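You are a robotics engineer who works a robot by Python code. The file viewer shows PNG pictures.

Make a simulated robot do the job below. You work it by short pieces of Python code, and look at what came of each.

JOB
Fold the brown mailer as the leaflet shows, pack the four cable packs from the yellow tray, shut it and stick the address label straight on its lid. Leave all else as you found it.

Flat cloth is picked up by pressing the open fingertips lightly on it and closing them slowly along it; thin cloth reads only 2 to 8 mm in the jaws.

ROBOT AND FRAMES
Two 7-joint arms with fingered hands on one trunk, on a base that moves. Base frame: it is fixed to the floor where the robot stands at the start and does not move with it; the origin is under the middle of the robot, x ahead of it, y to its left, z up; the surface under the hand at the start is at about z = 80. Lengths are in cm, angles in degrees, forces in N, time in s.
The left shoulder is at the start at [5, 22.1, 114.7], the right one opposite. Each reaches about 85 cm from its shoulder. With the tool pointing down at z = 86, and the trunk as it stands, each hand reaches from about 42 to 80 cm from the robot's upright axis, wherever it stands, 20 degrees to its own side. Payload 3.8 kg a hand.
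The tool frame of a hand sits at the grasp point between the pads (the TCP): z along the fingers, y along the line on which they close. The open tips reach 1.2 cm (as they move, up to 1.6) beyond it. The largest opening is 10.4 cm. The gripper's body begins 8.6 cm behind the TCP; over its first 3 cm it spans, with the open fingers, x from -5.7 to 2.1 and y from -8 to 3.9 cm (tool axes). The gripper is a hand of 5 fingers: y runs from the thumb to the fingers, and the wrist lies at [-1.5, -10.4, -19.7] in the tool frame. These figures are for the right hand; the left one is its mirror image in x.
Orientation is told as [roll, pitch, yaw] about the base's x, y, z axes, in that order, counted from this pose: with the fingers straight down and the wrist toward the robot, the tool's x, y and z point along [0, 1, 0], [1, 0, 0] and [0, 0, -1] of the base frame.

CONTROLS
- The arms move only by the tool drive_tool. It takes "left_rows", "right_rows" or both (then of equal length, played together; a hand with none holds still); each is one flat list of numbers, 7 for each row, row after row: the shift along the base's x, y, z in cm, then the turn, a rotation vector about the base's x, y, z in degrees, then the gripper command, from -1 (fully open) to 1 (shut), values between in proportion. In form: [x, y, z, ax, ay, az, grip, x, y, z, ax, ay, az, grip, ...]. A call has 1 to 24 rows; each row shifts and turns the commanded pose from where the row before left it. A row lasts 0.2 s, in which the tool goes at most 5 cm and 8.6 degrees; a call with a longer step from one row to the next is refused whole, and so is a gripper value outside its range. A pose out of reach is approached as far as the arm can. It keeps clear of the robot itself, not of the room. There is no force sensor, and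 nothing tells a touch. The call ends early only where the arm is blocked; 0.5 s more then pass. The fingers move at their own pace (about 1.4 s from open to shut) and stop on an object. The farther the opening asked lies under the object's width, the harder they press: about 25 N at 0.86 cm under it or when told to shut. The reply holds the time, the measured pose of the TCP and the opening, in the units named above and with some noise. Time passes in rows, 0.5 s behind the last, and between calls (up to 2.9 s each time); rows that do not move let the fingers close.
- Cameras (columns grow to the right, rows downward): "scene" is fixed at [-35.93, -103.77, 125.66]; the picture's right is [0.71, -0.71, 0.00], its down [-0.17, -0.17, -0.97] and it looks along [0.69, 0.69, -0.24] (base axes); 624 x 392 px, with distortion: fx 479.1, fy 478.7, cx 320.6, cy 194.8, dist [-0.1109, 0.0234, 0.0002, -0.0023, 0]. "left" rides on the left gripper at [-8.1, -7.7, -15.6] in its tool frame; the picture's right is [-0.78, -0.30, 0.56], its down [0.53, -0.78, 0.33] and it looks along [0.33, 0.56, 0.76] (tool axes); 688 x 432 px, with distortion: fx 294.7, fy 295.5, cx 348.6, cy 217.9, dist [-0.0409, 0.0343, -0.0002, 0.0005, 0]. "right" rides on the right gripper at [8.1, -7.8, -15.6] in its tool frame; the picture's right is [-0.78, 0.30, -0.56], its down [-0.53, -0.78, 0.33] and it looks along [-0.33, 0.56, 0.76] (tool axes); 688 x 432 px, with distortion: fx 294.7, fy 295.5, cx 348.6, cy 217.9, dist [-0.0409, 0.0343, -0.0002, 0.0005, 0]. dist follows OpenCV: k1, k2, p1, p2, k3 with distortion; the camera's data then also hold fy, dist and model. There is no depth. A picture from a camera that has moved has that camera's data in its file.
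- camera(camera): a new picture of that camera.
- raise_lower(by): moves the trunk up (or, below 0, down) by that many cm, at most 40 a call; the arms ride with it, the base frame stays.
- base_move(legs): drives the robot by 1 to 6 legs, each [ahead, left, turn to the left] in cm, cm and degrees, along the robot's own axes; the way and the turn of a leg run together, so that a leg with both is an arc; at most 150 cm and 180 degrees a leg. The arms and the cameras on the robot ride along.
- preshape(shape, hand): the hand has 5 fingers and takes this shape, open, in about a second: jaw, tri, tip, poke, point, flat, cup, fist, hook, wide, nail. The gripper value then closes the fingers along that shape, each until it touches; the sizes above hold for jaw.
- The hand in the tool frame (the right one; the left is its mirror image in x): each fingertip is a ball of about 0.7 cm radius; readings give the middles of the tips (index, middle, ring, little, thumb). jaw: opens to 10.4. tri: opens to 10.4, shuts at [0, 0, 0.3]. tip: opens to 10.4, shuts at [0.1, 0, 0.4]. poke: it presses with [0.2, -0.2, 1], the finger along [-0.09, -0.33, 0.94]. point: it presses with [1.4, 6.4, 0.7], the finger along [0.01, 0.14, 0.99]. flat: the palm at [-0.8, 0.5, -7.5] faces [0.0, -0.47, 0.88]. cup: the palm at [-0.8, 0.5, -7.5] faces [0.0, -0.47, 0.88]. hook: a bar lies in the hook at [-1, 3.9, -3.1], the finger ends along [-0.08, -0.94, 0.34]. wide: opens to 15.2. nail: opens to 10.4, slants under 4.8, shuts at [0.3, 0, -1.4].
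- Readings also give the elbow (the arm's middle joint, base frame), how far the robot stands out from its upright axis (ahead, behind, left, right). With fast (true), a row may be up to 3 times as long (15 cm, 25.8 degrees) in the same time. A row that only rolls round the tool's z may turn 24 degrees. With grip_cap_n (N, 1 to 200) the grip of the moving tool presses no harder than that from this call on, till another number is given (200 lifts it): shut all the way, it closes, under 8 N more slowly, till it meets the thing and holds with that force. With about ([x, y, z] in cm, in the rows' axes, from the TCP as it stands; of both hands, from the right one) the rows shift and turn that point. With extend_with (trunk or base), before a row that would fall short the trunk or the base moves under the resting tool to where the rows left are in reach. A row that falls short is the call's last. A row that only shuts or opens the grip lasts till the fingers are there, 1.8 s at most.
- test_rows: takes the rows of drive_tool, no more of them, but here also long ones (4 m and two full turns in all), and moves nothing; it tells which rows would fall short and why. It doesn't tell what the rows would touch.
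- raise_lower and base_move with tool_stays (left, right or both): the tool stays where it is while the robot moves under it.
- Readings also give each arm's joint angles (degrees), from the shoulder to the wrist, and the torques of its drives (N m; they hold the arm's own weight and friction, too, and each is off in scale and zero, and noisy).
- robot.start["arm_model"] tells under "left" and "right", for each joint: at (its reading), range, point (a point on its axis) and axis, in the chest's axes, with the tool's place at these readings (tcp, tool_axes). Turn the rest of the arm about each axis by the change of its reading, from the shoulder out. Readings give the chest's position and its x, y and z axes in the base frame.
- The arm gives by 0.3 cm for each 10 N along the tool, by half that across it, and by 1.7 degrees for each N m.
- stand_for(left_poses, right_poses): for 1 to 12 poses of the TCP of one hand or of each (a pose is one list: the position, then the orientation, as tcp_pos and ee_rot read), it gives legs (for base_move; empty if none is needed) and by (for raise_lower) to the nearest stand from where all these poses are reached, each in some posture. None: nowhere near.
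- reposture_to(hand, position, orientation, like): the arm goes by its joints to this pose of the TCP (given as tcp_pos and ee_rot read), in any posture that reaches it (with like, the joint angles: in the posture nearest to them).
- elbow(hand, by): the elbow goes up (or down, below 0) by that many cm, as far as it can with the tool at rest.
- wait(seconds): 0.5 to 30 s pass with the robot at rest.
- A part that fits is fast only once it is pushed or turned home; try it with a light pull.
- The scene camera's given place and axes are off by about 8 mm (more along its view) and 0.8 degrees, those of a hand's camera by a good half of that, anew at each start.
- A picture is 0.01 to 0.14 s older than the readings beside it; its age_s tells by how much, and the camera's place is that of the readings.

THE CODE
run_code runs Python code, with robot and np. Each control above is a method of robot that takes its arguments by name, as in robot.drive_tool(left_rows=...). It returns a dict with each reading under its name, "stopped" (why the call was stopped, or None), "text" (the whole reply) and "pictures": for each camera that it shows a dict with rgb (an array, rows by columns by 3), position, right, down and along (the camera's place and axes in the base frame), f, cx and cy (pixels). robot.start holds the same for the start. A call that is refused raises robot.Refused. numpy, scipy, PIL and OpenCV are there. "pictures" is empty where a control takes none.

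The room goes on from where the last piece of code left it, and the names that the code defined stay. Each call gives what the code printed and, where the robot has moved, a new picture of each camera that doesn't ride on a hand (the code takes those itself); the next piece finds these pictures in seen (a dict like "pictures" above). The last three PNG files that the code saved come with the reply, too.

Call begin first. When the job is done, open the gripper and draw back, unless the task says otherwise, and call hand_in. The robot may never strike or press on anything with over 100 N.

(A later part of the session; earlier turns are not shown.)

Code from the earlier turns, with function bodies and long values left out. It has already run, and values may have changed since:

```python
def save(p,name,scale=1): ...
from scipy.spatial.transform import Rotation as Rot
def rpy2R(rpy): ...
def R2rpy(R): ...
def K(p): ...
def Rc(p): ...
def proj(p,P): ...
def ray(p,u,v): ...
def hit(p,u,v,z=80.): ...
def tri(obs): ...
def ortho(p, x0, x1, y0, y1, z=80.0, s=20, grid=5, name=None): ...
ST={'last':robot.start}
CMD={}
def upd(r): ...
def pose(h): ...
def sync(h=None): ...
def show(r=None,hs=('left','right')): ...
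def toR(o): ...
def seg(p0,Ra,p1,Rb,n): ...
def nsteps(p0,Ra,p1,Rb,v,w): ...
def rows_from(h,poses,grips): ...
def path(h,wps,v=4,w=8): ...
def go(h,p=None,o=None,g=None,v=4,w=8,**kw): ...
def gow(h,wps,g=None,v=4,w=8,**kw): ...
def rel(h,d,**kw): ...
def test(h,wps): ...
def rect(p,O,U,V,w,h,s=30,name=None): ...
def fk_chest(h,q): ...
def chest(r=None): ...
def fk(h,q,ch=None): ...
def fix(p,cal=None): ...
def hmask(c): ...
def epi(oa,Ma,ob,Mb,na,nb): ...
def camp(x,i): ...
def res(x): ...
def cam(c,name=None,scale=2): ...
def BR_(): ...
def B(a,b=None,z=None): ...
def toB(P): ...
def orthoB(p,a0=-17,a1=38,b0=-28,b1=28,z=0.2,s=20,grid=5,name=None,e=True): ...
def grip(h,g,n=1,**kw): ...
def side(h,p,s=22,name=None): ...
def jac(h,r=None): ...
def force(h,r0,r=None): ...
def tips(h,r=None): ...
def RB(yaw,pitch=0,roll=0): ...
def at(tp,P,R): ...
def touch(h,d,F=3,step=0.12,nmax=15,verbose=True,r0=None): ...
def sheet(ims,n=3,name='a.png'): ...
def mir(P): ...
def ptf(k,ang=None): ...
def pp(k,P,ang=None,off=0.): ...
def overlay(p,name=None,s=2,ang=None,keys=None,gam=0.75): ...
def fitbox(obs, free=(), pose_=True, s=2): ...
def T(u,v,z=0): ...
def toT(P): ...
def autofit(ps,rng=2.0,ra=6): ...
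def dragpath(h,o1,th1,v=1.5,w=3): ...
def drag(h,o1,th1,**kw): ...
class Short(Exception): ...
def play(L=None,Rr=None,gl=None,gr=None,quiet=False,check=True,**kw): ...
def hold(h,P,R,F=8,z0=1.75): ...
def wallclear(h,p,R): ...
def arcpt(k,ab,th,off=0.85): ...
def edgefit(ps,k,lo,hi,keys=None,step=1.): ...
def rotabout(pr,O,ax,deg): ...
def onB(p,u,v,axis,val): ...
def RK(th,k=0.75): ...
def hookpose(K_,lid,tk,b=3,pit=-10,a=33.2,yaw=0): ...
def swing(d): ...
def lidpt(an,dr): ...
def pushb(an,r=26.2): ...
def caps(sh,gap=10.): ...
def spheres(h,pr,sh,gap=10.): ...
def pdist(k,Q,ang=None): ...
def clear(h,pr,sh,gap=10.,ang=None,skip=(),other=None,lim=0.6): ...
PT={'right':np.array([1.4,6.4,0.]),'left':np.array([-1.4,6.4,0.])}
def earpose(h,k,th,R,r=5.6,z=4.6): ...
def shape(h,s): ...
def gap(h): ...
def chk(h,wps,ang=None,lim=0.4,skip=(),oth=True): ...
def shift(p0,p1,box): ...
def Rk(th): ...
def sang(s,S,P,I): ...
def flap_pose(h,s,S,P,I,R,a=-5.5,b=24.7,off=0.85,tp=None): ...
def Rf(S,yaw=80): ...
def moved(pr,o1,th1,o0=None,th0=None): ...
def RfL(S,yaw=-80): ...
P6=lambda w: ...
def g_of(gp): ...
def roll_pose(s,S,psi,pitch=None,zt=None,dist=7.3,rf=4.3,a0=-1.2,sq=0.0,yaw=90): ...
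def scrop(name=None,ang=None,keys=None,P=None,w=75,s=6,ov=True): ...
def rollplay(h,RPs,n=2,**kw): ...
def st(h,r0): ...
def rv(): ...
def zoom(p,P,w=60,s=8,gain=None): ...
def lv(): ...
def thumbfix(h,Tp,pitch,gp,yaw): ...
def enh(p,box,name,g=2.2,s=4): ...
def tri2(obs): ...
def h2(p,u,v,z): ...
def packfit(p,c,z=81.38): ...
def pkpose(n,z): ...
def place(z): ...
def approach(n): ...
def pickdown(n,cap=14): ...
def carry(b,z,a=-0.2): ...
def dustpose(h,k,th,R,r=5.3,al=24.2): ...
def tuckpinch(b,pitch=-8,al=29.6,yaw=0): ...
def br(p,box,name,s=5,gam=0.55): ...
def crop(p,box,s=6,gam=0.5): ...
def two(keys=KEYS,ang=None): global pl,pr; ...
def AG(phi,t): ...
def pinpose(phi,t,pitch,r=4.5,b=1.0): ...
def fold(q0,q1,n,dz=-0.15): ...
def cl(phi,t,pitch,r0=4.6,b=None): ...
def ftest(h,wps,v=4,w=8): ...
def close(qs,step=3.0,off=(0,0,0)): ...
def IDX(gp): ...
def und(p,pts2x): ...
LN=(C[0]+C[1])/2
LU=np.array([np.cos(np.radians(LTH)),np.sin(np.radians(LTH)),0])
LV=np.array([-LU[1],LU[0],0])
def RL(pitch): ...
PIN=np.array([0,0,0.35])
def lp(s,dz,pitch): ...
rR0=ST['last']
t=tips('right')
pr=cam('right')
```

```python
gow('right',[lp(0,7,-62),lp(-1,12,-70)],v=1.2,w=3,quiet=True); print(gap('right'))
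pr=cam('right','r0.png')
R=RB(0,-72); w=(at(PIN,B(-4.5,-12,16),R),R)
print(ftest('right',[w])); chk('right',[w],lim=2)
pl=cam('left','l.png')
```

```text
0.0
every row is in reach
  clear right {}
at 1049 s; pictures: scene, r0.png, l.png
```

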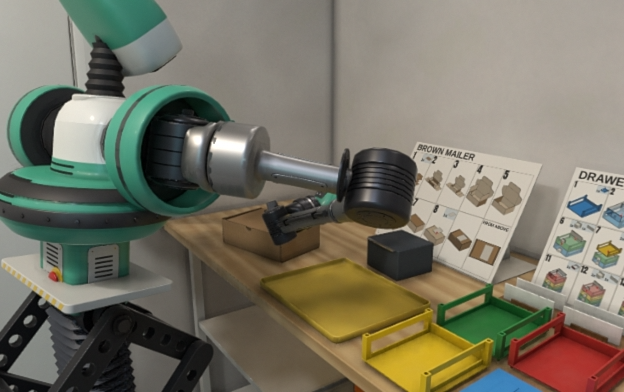

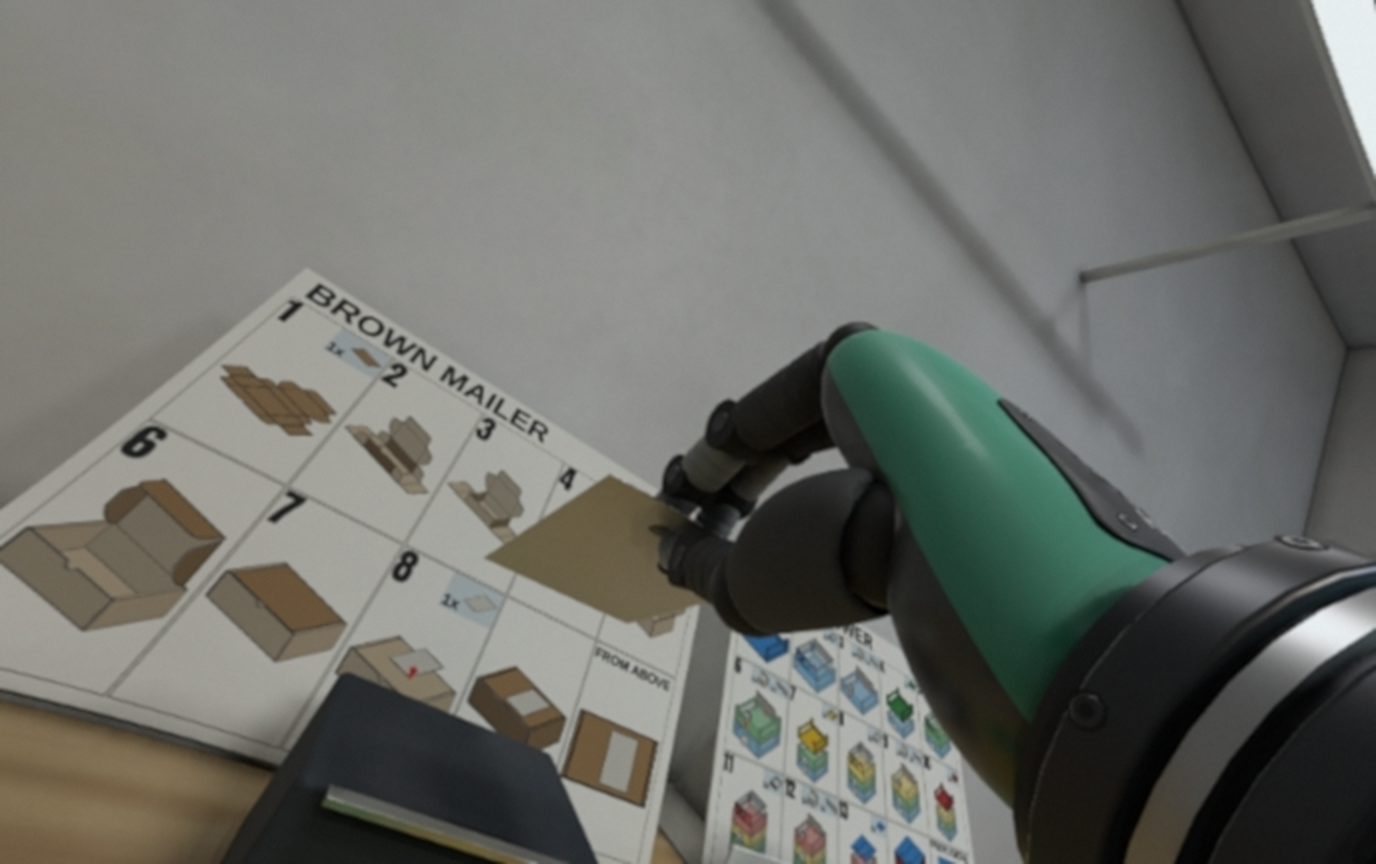

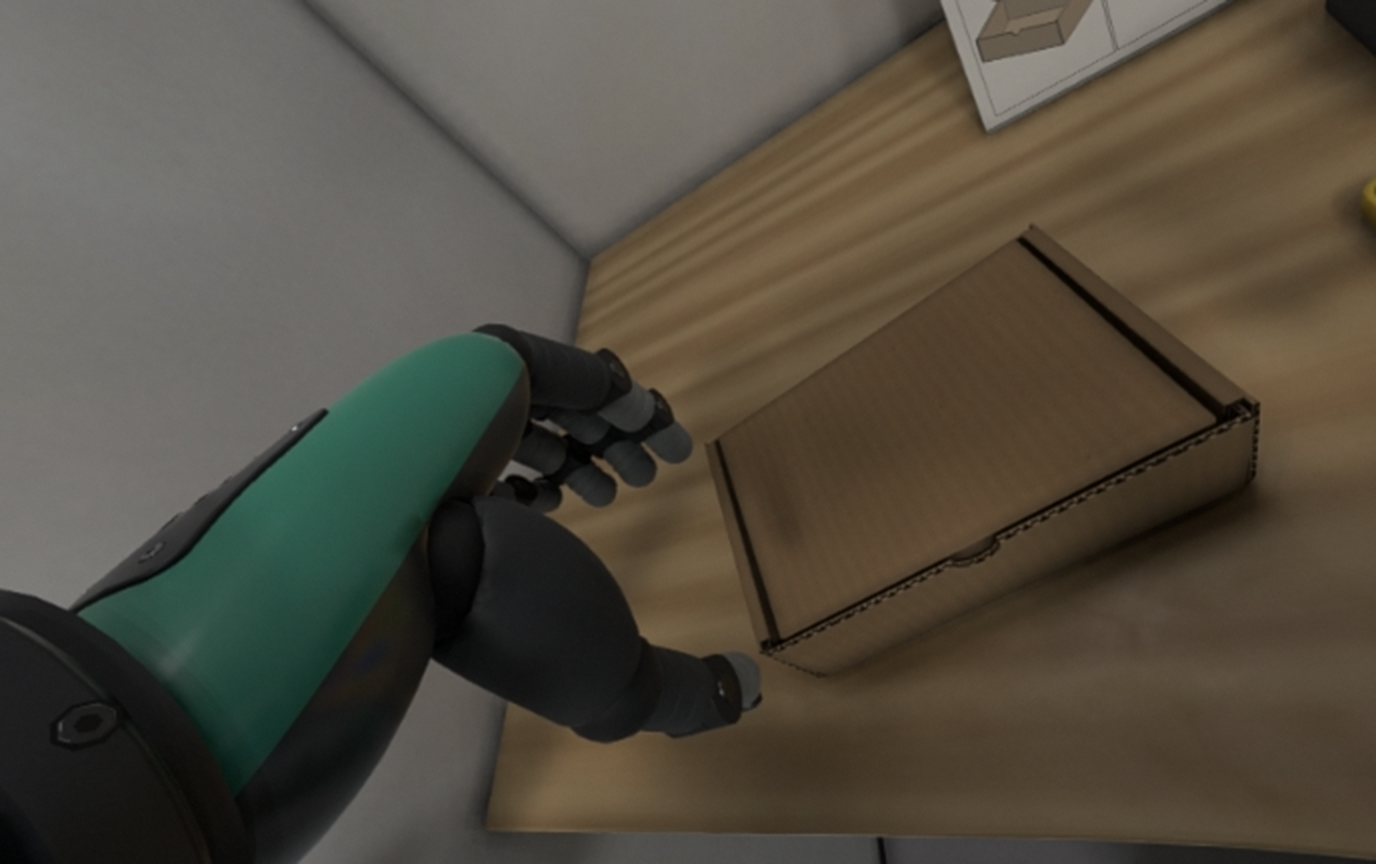

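```python
Rl=RB(-55); wl=(at(PT['left'],B(2,7,16),Rl),Rl)
print(toB(wl[0]),ftest('left',[wl]))
go('left',*wl,v=3,w=6); print(toT(ST['last']['left_elbow']))
shape('left','point'); grip('left',1.0)
R=RB(0,-72); w=(at(PIN,B(-4.5,-2.3,15),R),R)
wr=[(at(PIN,B(-4.5,-14,17),R),R),w]
chk('right',wr,lim=2); print(ftest('right',wr))
pl=cam('left','l.png'); pBox=pl
```

```text
[-0.52407633 13.04558009 16.        ] every row is in reach
t 1051.1 stopped None
  left [39.15, 7.73, 95.98] [-0.3, -0.4, -49.4] gap 6.81 err [ 0.1  -0.02 -0.02] q [60.6, 55.5, -41.2, 102.9, 86.4, -74.8, -20.6] elb [4.8, 28.95, 105.59]
[-23.1109599   25.75050548  25.59      ]
grip left 1.0 gap 0.0 [[-1.45, 6.32, 0.02], [1.06, -0.7, -5.76], [2.48, -1.08, -6.35], [3.71, -0.89, -6.67], [-1.83, 3.02, -2.69]]
  clear right {}
every row is in reach
at 1053 s; pictures: scene, l.png
```

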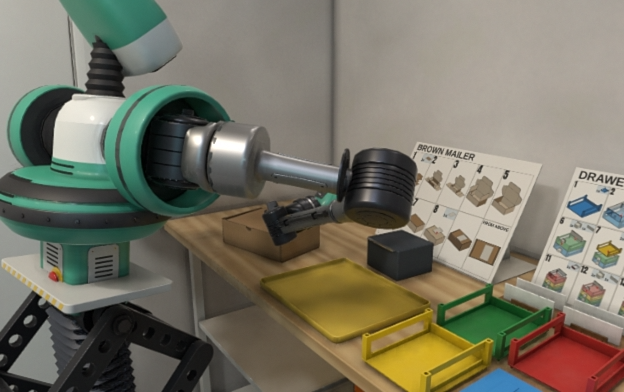

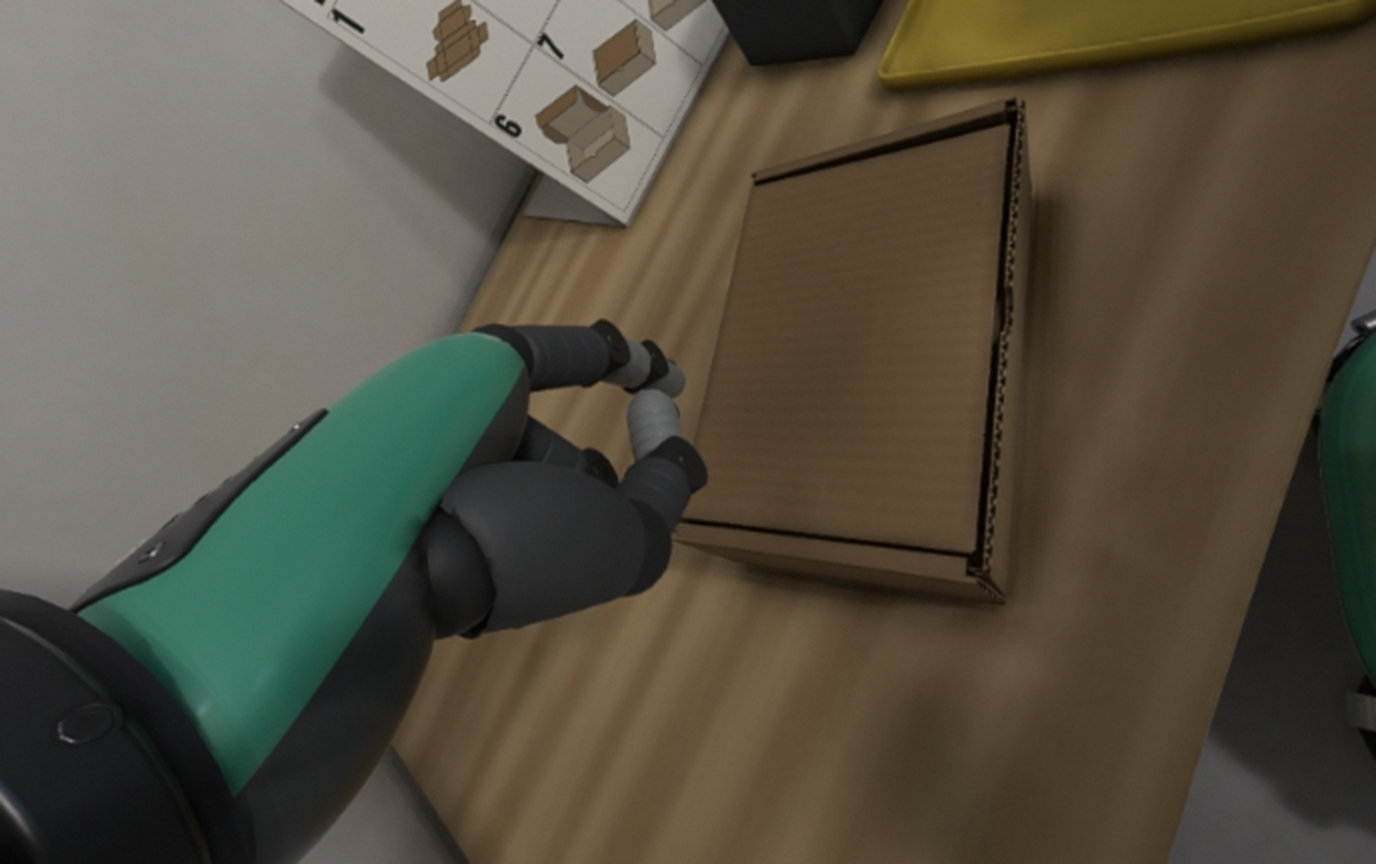

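```python
for n,q,z in [('backR',(754,184),7.3),('frontR',(1007,125),7.1),('frontL',(973,550),7.1),('backL',(682,517),7.3)]: print(n,toB(h2(pl,*q,80+z)).round(2))
gow('right',wr,v=2.5,w=4)
pl=cam('left','l.png'); pr=cam('right','r.png')
```

```text
backR [  6.86 -10.27   7.3 ]
frontR [-7.02 -9.79  7.1 ]
frontL [-7.08 10.39  7.1 ]
backL [ 6.71 10.45  7.3 ]
t 1056.4 stopped None
  right [36.01, -7.82, 95.3] [0.5, -72.0, 5.3] gap 0.0 err [-0.29  0.13  0.19] q [57.0, 18.9, -97.3, 110.8, -62.4, -98.7, 91.2] elb [19.81, -43.45, 95.65]
at 1056 s; pictures: scene, l.png, r.png
```

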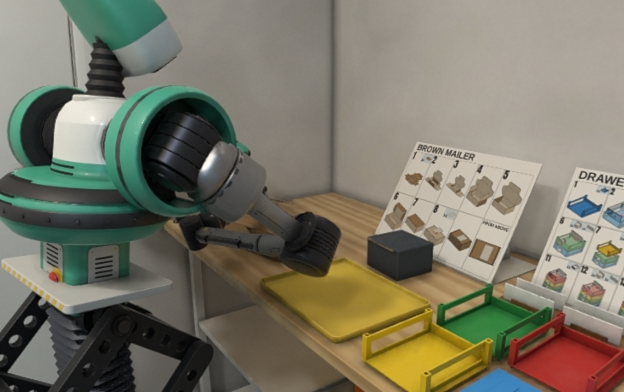

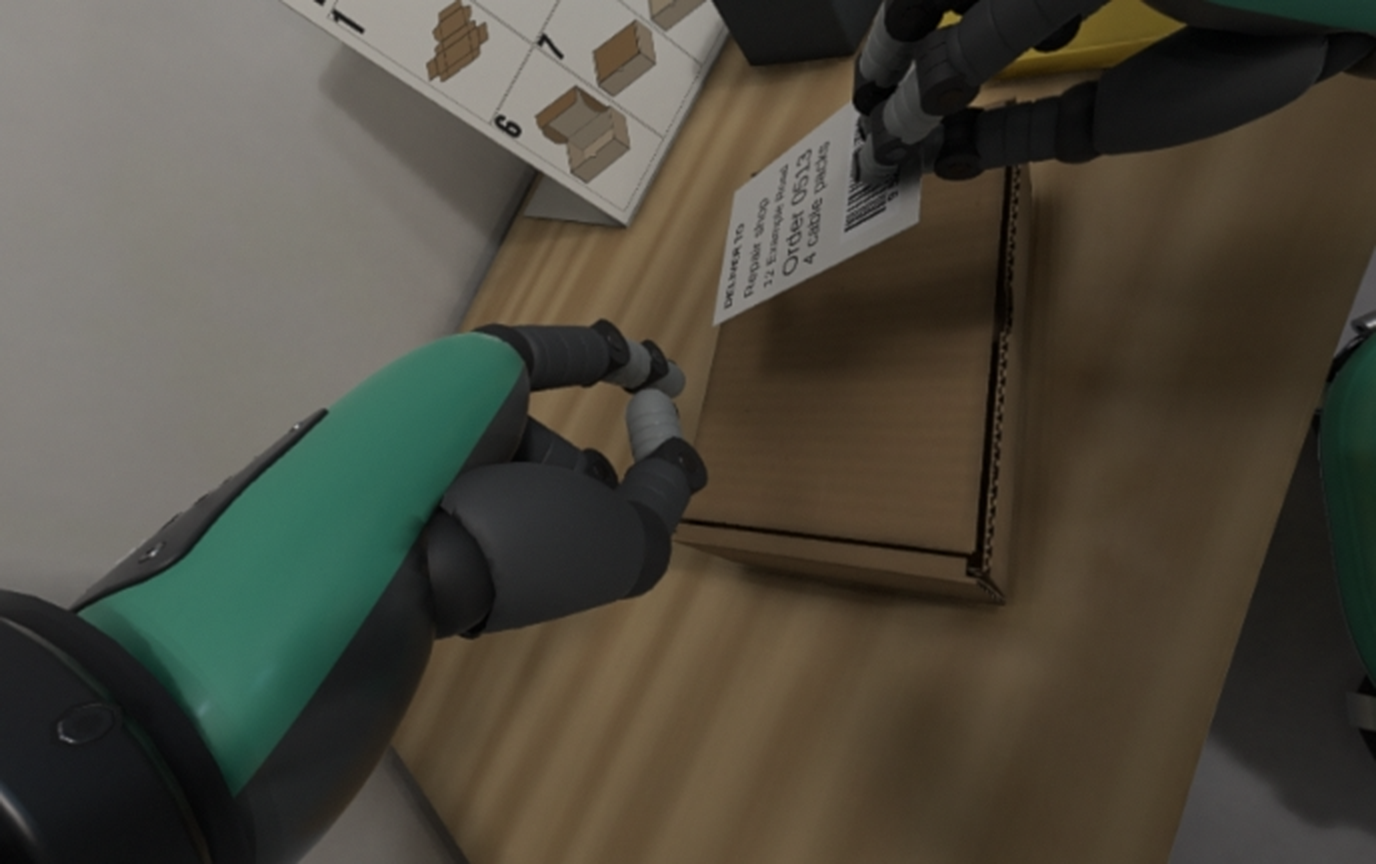

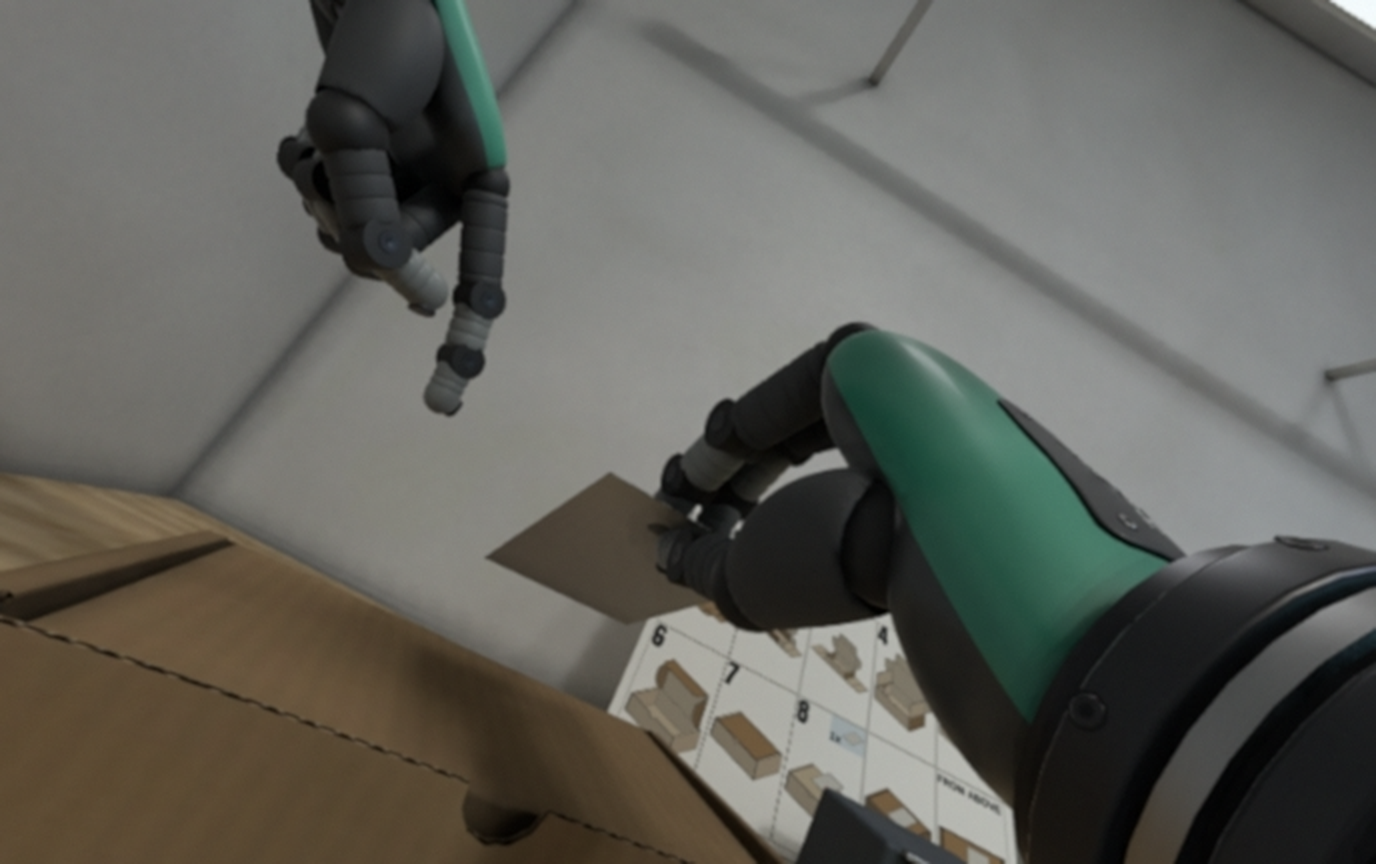

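```python
FL,r1=tri2([(pl,713,325),(pr,485,557)]); FR,r2=tri2([(pl,736,191),(pr,628,624)]); NL,r3=tri2([(pl,918,222),(pr,611,472)])
print(toB(FL).round(2),r1,toB(FR).round(2),r2,toB(NL).round(2),r3)
d=toB(FL)-toB(NL); e=toB(FL)-toB(FR); print('len',np.linalg.norm(d),np.linalg.norm(e),'yaw',np.degrees(np.arctan2(d[1],d[0])),np.degrees(np.arctan2(-e[0],e[1])),'tilt',np.degrees(np.arcsin(-d[2]/np.linalg.norm(d))),'roll',np.degrees(np.arcsin(e[2]/np.linalg.norm(e))))
rd=ST['last']; Pt=np.array(rd['right_tcp_pos']); Rt=rpy2R(rd['right_ee_rot']); LT=(np.array([FL,FR,NL])-Pt)@Rt; print(LT.round(2))
r=upd(robot.elbow(hand='right',by=10)); show(hs=('right',)); print(r['text'][:200])
```

```text
[ 4.22  1.9  11.41] [0.01, 0.01] [ 4.46 -5.59 11.69] [0.01, 0.01] [-6.31  1.62 15.51] [0.01, 0.01]
len 11.30404352433235 7.5008932801367045 yaw 1.514897964934839 1.8512955192347738 tilt 21.266232491008214 roll -2.1392847228019507
[[ 4.03 -0.83 10.07]
 [-3.46 -0.47 10.21]
 [ 3.77 -0.18 -1.21]]
t 1057.5 stopped None
  right [36.13, -7.68, 95.2] [0.6, -72.1, 5.3] gap 0.0 err [-0.17  0.27  0.09] q [79.6, 12.2, -117.1, 110.8, -42.0, -114.8, 104.5] elb [25.34, -39.77, 104.06]
time: 1057.5
left_tcp_pos: [39.14, 7.72, 95.97]
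left_ee_rot: [-0.3, -0.3, -49.3]
left_finger_gap: 0.0
left_shape: point
left_fingertips: [[-1.45, 6.32, 0.02], [1.06, -0.7, -5.76], [2.48, -1.08, -6.35]
at 1058 s; pictures: scene
```

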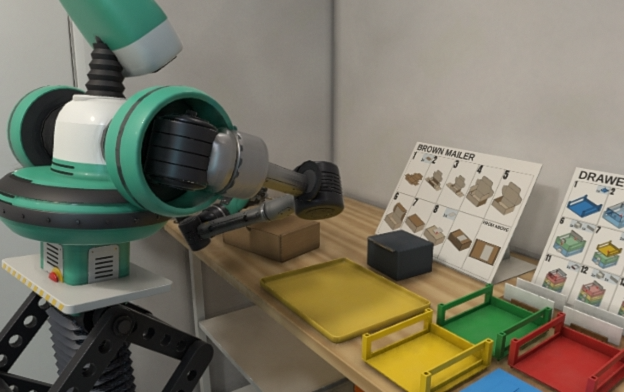

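```python
r=upd(robot.base_move(legs=[[-9,0,0]],tool_stays='both')); sync(); show(); print(r['robot x, y, heading'],toT(r['right_elbow']),toT(r['left_elbow']))
pl=cam('left','l.png'); pr=cam('right','r.png')
```

```text
t 1060.1 stopped None
  left [39.19, 7.75, 95.96] [-0.3, -0.2, -49.3] gap 0.0 err [0. 0. 0.] q [71.2, 40.3, -44.7, 77.3, 82.4, -78.2, -31.3] elb [2.6, 23.01, 105.63]
  right [36.09, -7.66, 95.12] [0.5, -72.0, 5.4] gap 0.0 err [0. 0. 0.] q [81.2, 13.1, -112.8, 97.6, -37.7, -100.9, 110.9] elb [16.37, -41.15, 105.02]
[-18.78, -19.91, 7.5] [ -1.07070213 -41.7928283   25.02      ] [-24.38715718  19.54607799  25.63      ]
at 1060 s; pictures: scene, l.png, r.png
```

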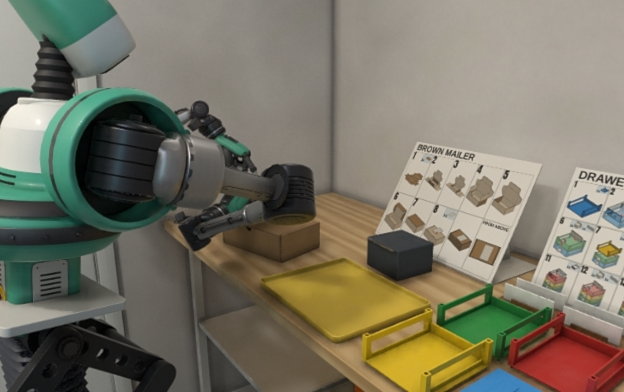

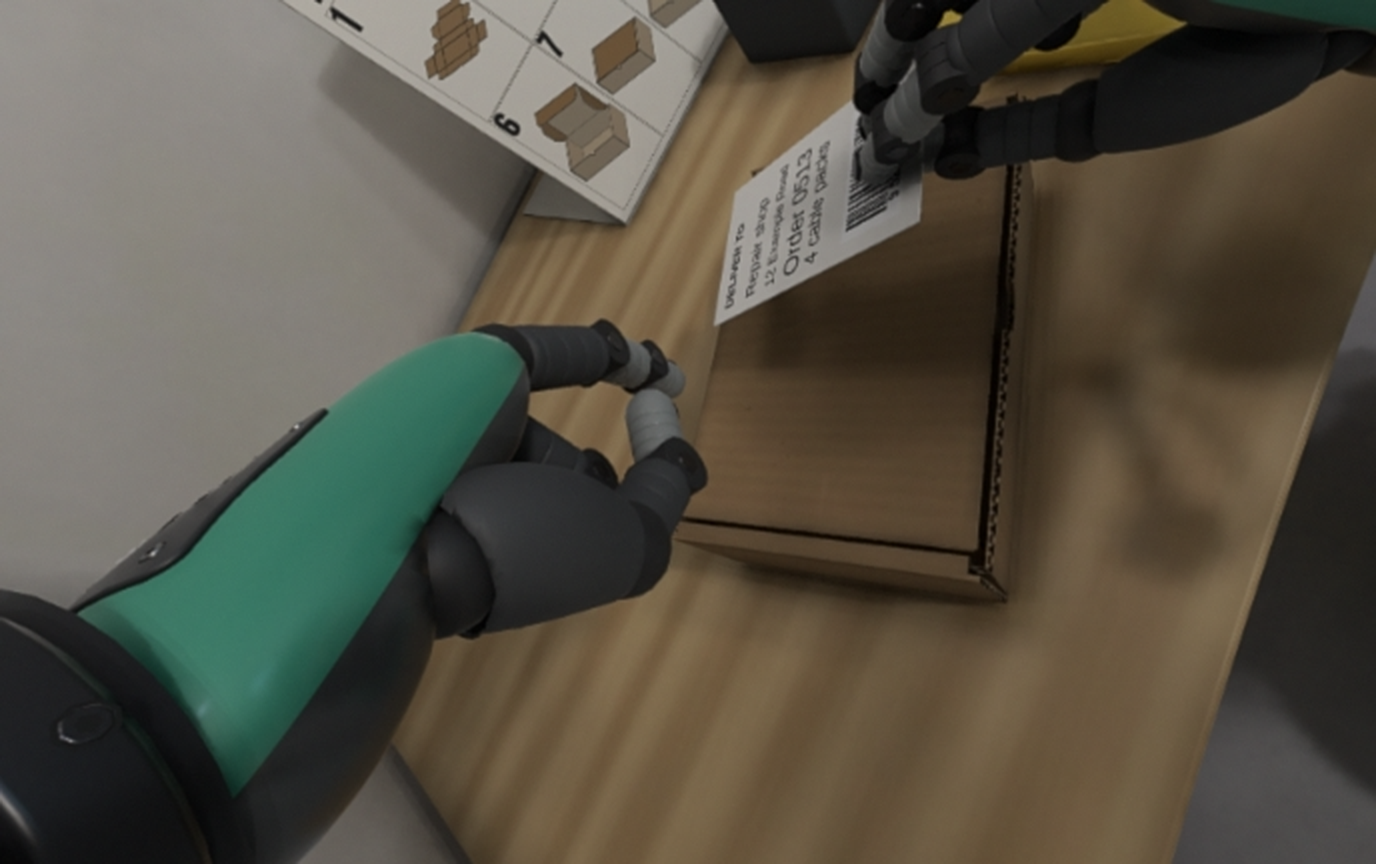

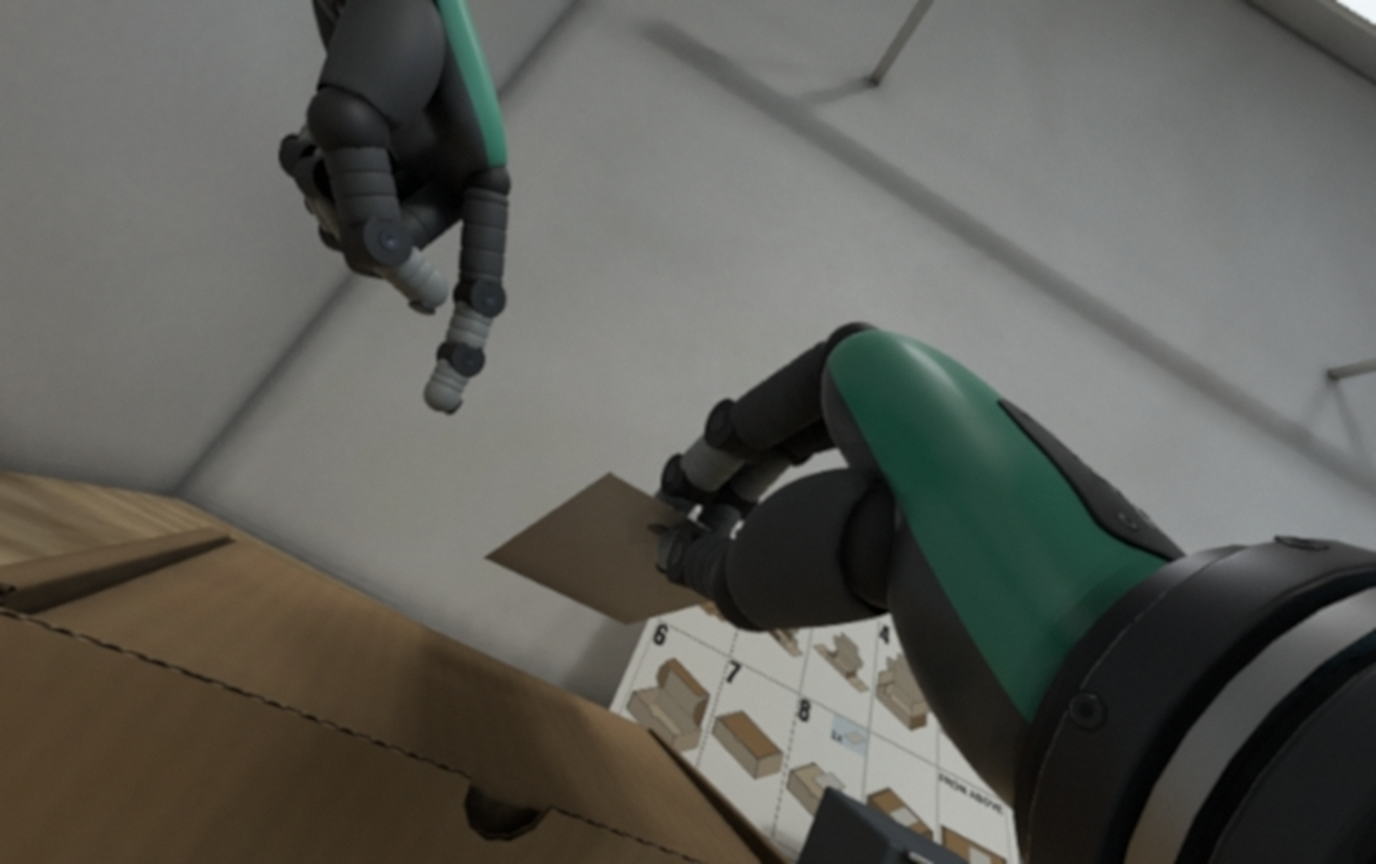

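```python
def labframe(FL,FR,NL):
    E=(FL+FR)/2; y=(FL-FR)/np.linalg.norm(FL-FR); x=FL-NL; x/=np.linalg.norm(x); z=np.cross(x,y); z/=np.linalg.norm(z)
    U,_,Vt=np.linalg.svd(np.c_[x,y,z]); return E,U@Vt
Et,Lt=labframe(*LT)
COR=np.zeros(3); YC=0.25
def lab(dz,tau,tau0=None):
    Rw=BR_()@Rot.from_euler('z',YC,degrees=True).as_matrix()@Rot.from_euler('y',tau,degrees=True).as_matrix()
    Rh=Rw@Lt.T; return at(Et,B(np.array([5.55,-2.2,7.33+dz])+COR),Rh),Rh
w=lab(0.8,21); print(toB(w[0]),R2rpy(w[1]),ftest('right',[w]))
go('right',*w,v=1,w=2)
pl=cam('left','l.png'); pr=cam('right','r.png')
def labpts():
    rd=ST['last']; return np.array(rd['right_tcp_pos'])+LT@rpy2R(rd['right_ee_rot']).T
print(toB(labpts()).round(2)); print((proj(pl,labpts())*2+.5).round(),(proj(pr,labpts())*2+.5).round())
```

```text
[-3.91448848 -2.33746265 11.83409392] [  7.22138779 -72.06646275  -2.90637475] every row is in reach
t 1061.3 stopped None
  right [37.26, -7.95, 91.76] [7.4, -72.2, -3.2] gap 0.0 err [ 0.05 -0.06 -0.07] q [73.3, 11.9, -109.2, 89.7, -43.7, -98.8, 113.2] elb [14.98, -40.99, 101.67]
[[ 5.61  1.47  8.08]
 [ 5.59 -6.03  8.08]
 [-4.96  1.4  12.1 ]]
[[727. 348.]
 [753. 229.]
 [906. 277.]] [[476. 558.]
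 [619. 625.]
 [598. 474.]]
at 1061 s; pictures: scene, l.png, r.png
```

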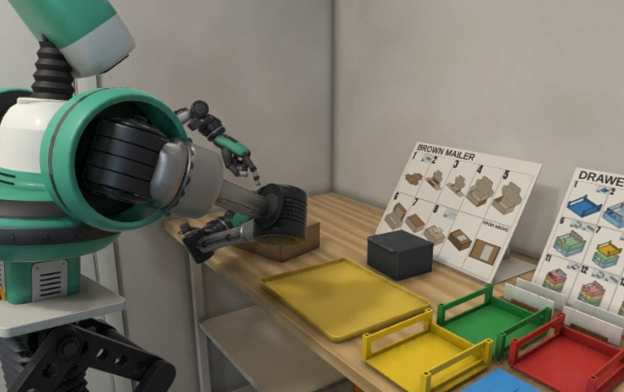

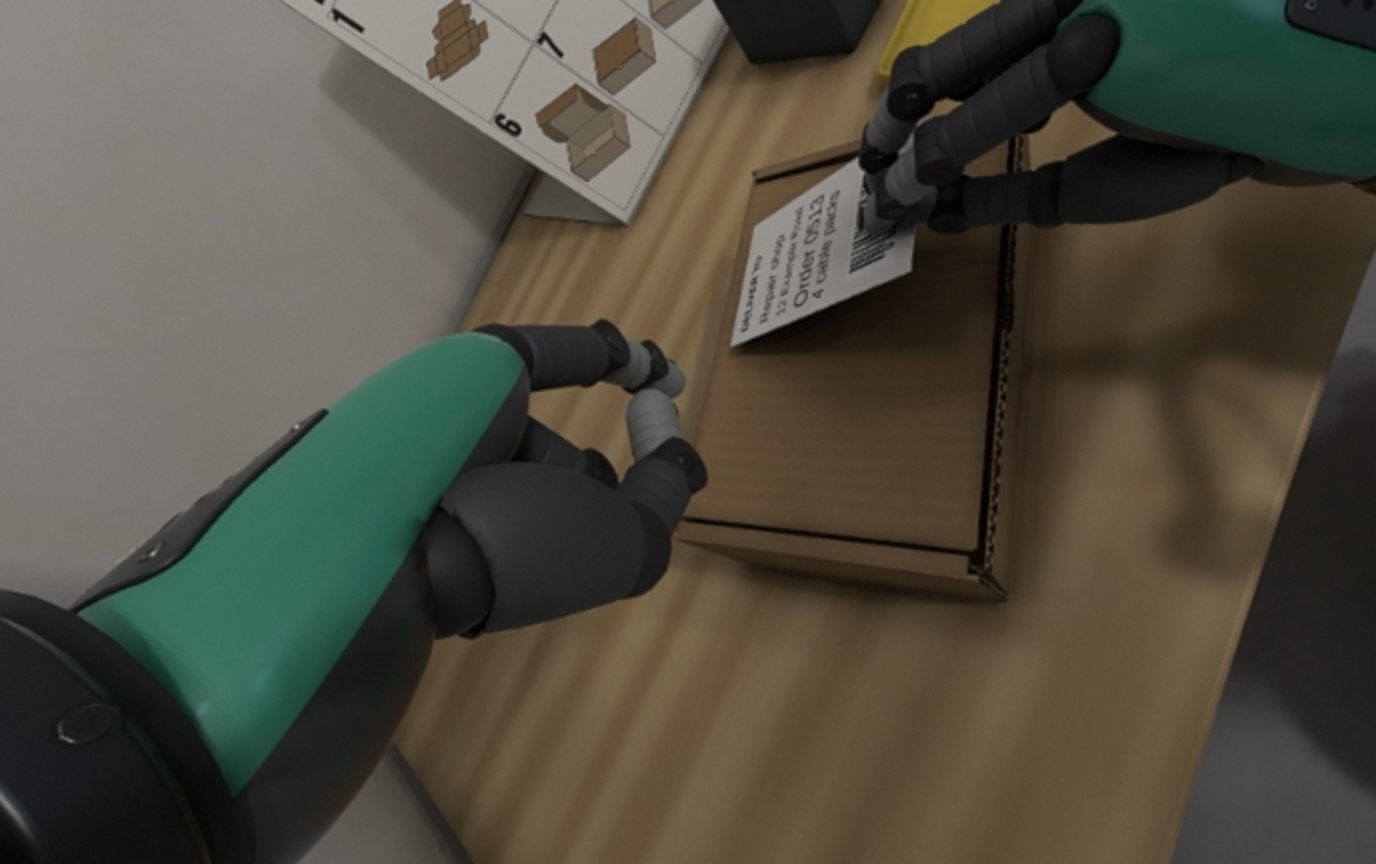

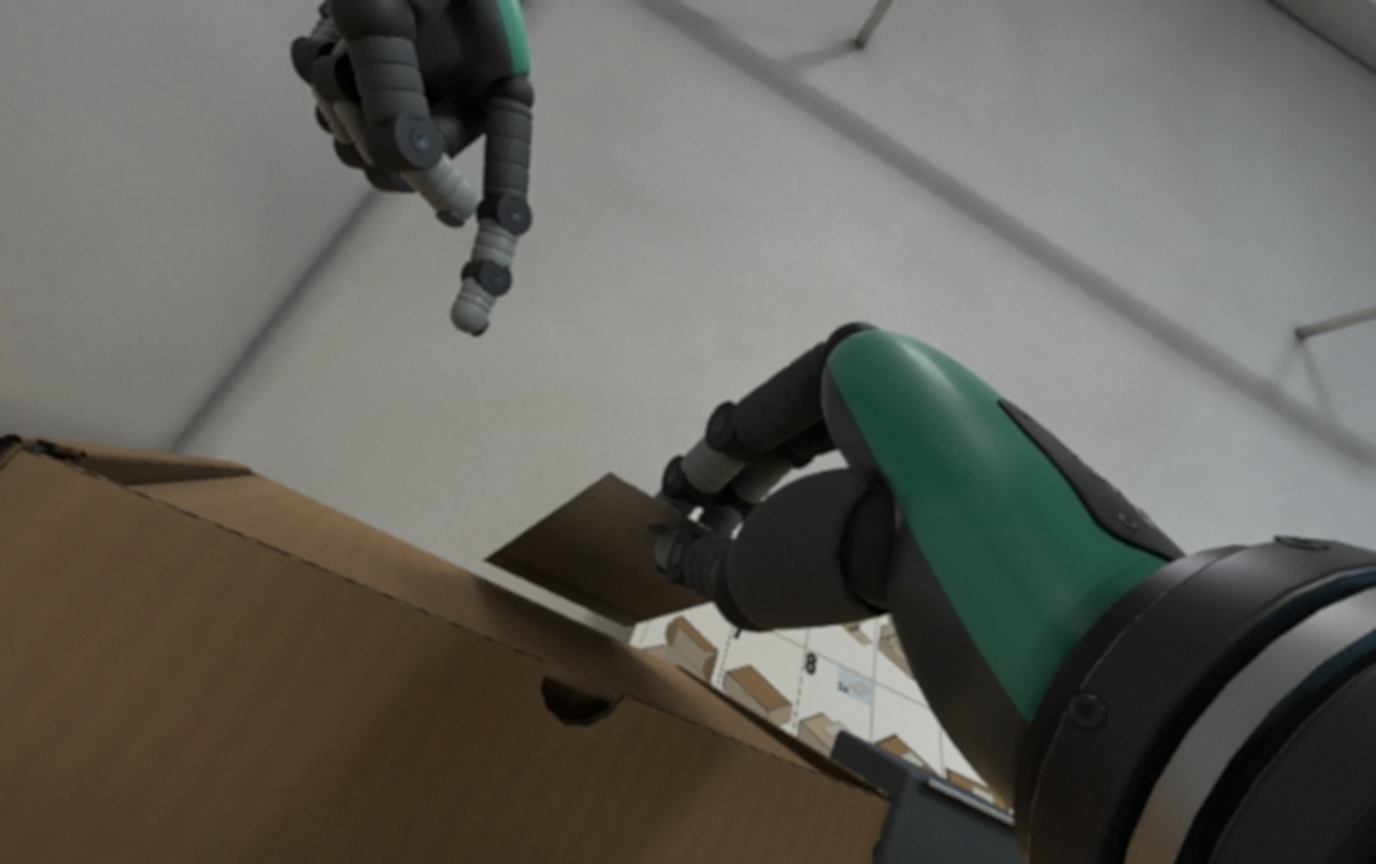

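```python
br(pl,(700,150,960,380),'a.png',8,0.7)
FL,r1=tri2([(pl,731,347),(pr,485,559)]); FR,r2=tri2([(pl,755,227),(pr,629,625)]); NL,r3=tri2([(pl,910,274),(pr,611,472)])
print(toB(FL).round(2),r1,toB(FR).round(2),r2,toB(NL).round(2),r3)
d=toB(FL)-toB(NL); e=toB(FL)-toB(FR); print('len',np.linalg.norm(d),np.linalg.norm(e),'yaw',np.degrees(np.arctan2(d[1],d[0])),np.degrees(np.arctan2(-e[0],e[1])),'tilt',np.degrees(np.arcsin(-d[2]/np.linalg.norm(d))),'roll',np.degrees(np.arcsin(e[2]/np.linalg.norm(e))))
for n,q,z in [('backR',(755,182),7.3),('frontL',(975,549),7.1),('backL',(684,517),7.3),('back mid',(720,330),7.3),('front mid',(996,340),7.1)]: print(n,toB(h2(pl,*q,80+z)).round(2))
```

```text
[5.32 1.29 8.15] [0.14, 0.14] [ 5.36 -6.22  8.21] [0.16, 0.16] [-5.17  1.27 12.25] [0.13, 0.13]
len 11.267142494883071 7.51189723039393 yaw 0.11353923643695893 0.2986565206847129 tilt 21.33928473137239 roll -0.4576451487065554
backR [  6.76 -10.27   7.3 ]
frontL [-7.13 10.45  7.1 ]
backL [ 6.61 10.52  7.3 ]
back mid [ 6.94 -0.18  7.3 ]
front mid [-7.28  1.7   7.1 ]
at 1061 s; pictures: a.png
```

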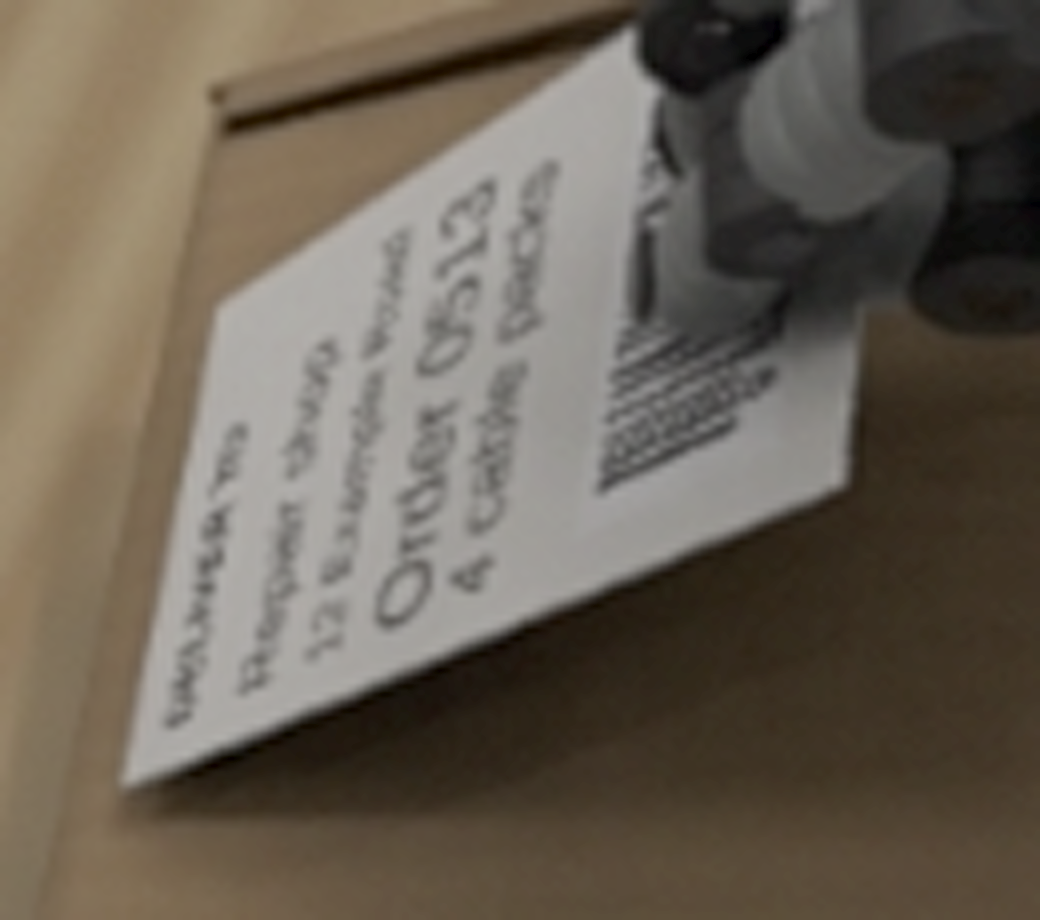

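```python
COR=np.array([0.15,0.2,0])
go('right',*lab(0.3,21),v=0.3,quiet=True); rR0=ST['last']
w0=lab(-0.03,21); go('right',*w0,v=0.15,quiet=True); print(force('right',rR0).round(1))
E0=B(np.array([5.55,-2.2,7.3])+COR); pin0=w0[0]+w0[1]@PIN; bax=BR_()[:,1]
def lay(dt,dp):
    Q=Rot.from_rotvec(-bax*np.radians(dt)).as_matrix(); pin=E0+Q@(pin0-E0); Rh=Rot.from_rotvec(bax*np.radians(dp)).as_matrix()@w0[1]
    return at(PIN,pin,Rh),Rh
for q in [(5,2),(9,5),(11,7)]:
    w=lay(*q); print(q,toB(w[0]+w[1]@PIN).round(2),R2rpy(w[1]).round(1),clear('right',w,'tri',0,lim=1.2))
play(Rr=[lay(f*9,f*5) for f in np.linspace(0,1,9)[1:]],quiet=True); st('right',rR0); show(hs=('right',))
pl=cam('left'); br(pl,(660,100,1100,460),'l.png',5,0.7); pr=cam('right'); br(pr,(380,400,900,760),'r.png',4,0.6)
```

```text
[0.9 0.6 0.1]
(5, 2) [-3.71 -2.14 10.09] [  6.3 -70.1  -2.1] {'thumb/F': 0.5, 'thumb/lid': 1.0, 'thumb/tuck': 1.0}
(9, 5) [-3.88 -2.14  9.42] [  5.3 -67.1  -1.1] {'thumb/F': 0.2, 'thumb/lid': 0.7, 'thumb/tuck': 0.7}
(11, 7) [-3.95 -2.14  9.09] [  4.7 -65.1  -0.6] {'thumb/F': -0.0, 'thumb/lid': 0.5, 'thumb/tuck': 0.5}
gap 0.0 idx [-3.79 -1.32  9.95] mid [-3.94 -3.17 10.02] th [-4.37 -2.14  9.17] F [-0.9 -0.7  0.3]
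t 1065.1 stopped None
  right [36.7, -7.84, 89.67] [5.1, -67.2, -1.1] gap 0.0 err [-0.21 -0.12  0.11] q [68.9, 12.7, -105.0, 90.0, -43.7, -95.5, 110.4] elb [14.03, -41.24, 99.72]
at 1065 s; pictures: scene, l.png, r.png
```

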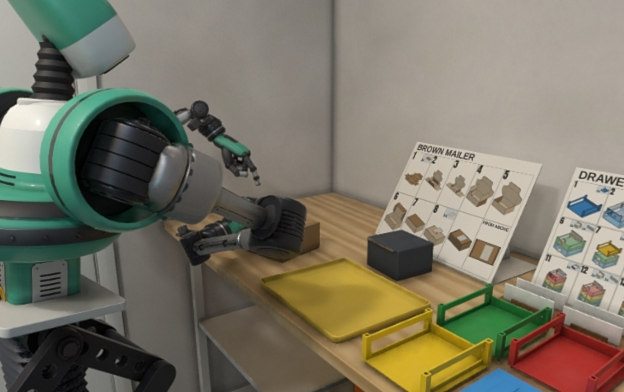

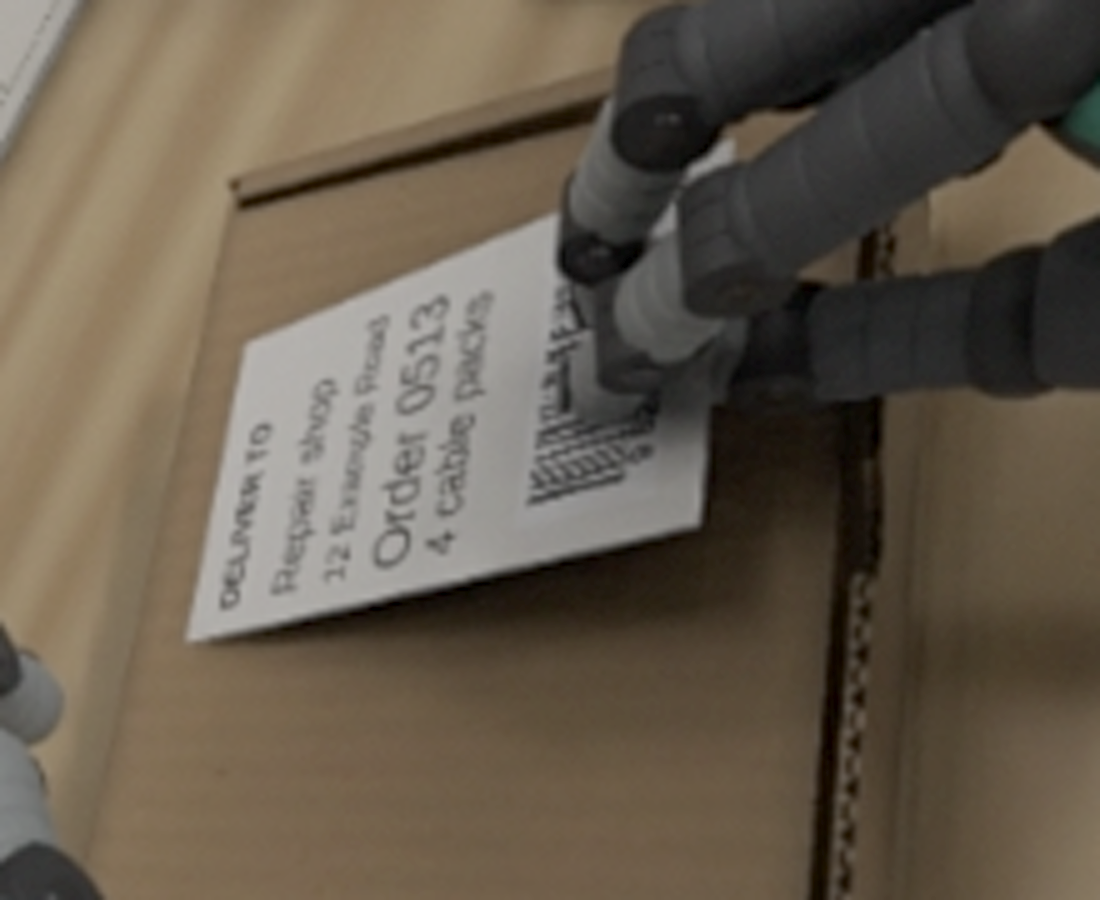

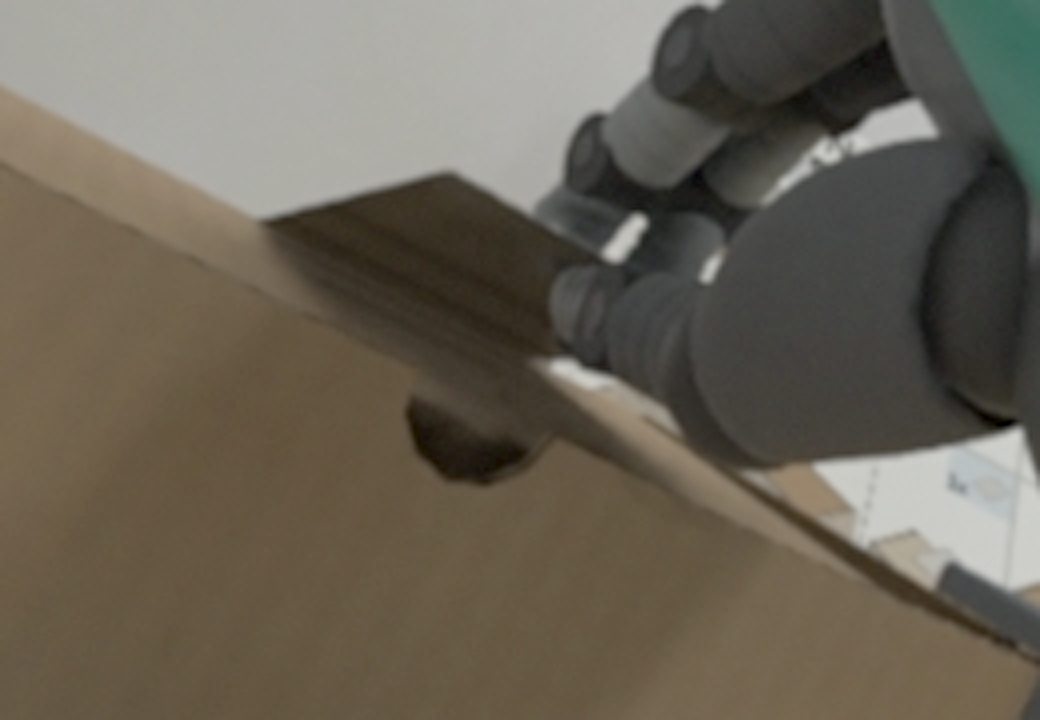

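```python
a1=toB(h2(pl,734.8,356.4,87.38)); a2=toB(h2(pl,758.4,239.2,87.38)); print(a1.round(2),a2.round(2),np.degrees(np.arctan2(-(a1-a2)[0],(a1-a2)[1])))
Rl=RB(-62)
def lt(a,b,z): return at(PT['left'],B(a,b,z),Rl),Rl
wl=[lt(4.2,-2.2,12),lt(4.2,-2.2,8.9)]
print(clear('left',wl[1],'point',0,other=(CMD['right'],'tri',2),lim=1.5),ftest('left',wl))
gow('left',wl,v=2,w=4,quiet=True); rL0=ST['last']; print(toT(rL0['left_elbow']))
touch('left',[0,0,-1],F=3,step=0.12,nmax=10,r0=rL0)
pl=cam('left','l.png'); pr=cam('right'); br(pr,(380,400,900,760),'r.png',4,0.6)
```

```text
[5.46 1.61 7.38] [ 5.53 -5.83  7.38] 0.5162859447234363
{'idx/lid': 0.8} every row is in reach
[-19.38057979  13.9995581   23.72      ]
   [2.43 4.11 8.78] [-0.19  0.05  0.16] [ 0.4  0.1 -0.3] idx [ 3.92 -2.08  8.91] th [ 2.03  0.65 11.62]
   [2.43 4.11 8.66] [-0.05 -0.1   0.1 ] [0.1 0.5 0.2] idx [ 4.04 -2.25  8.73] th [ 2.15  0.49 11.44]
   [2.43 4.11 8.54] [-0.08 -0.14  0.11] [0.1 0.3 0. ] idx [ 4.02 -2.28  8.62] th [ 2.13  0.45 11.33]
   [2.43 4.11 8.42] [0.05 0.02 0.09] [ 0.2  0.4 -0. ] idx [ 4.16 -2.13  8.48] th [ 2.27  0.6  11.19]
   [2.43 4.11 8.3 ] [0.08 0.03 0.17] [ 0.4  0.3 -0.4] idx [ 4.19 -2.13  8.44] th [ 2.3   0.61 11.15]
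   [2.43 4.11 8.18] [-0.   -0.23  0.21] [ 1.  -0.3  0.1] idx [ 4.08 -2.38  8.36] th [ 2.19  0.35 11.07]
   [2.43 4.11 8.06] [-0.    0.01  0.12] [0.3 0.1 2.3] idx [ 4.11 -2.14  8.17] th [ 2.23  0.6  10.88]
   [2.43 4.11 7.94] [ 0.01 -0.01  0.21] [0.  0.4 3.1] idx [ 4.2  -2.15  8.35] th [ 2.23  0.59 10.85]
at 1071 s; pictures: scene, l.png, r.png
```

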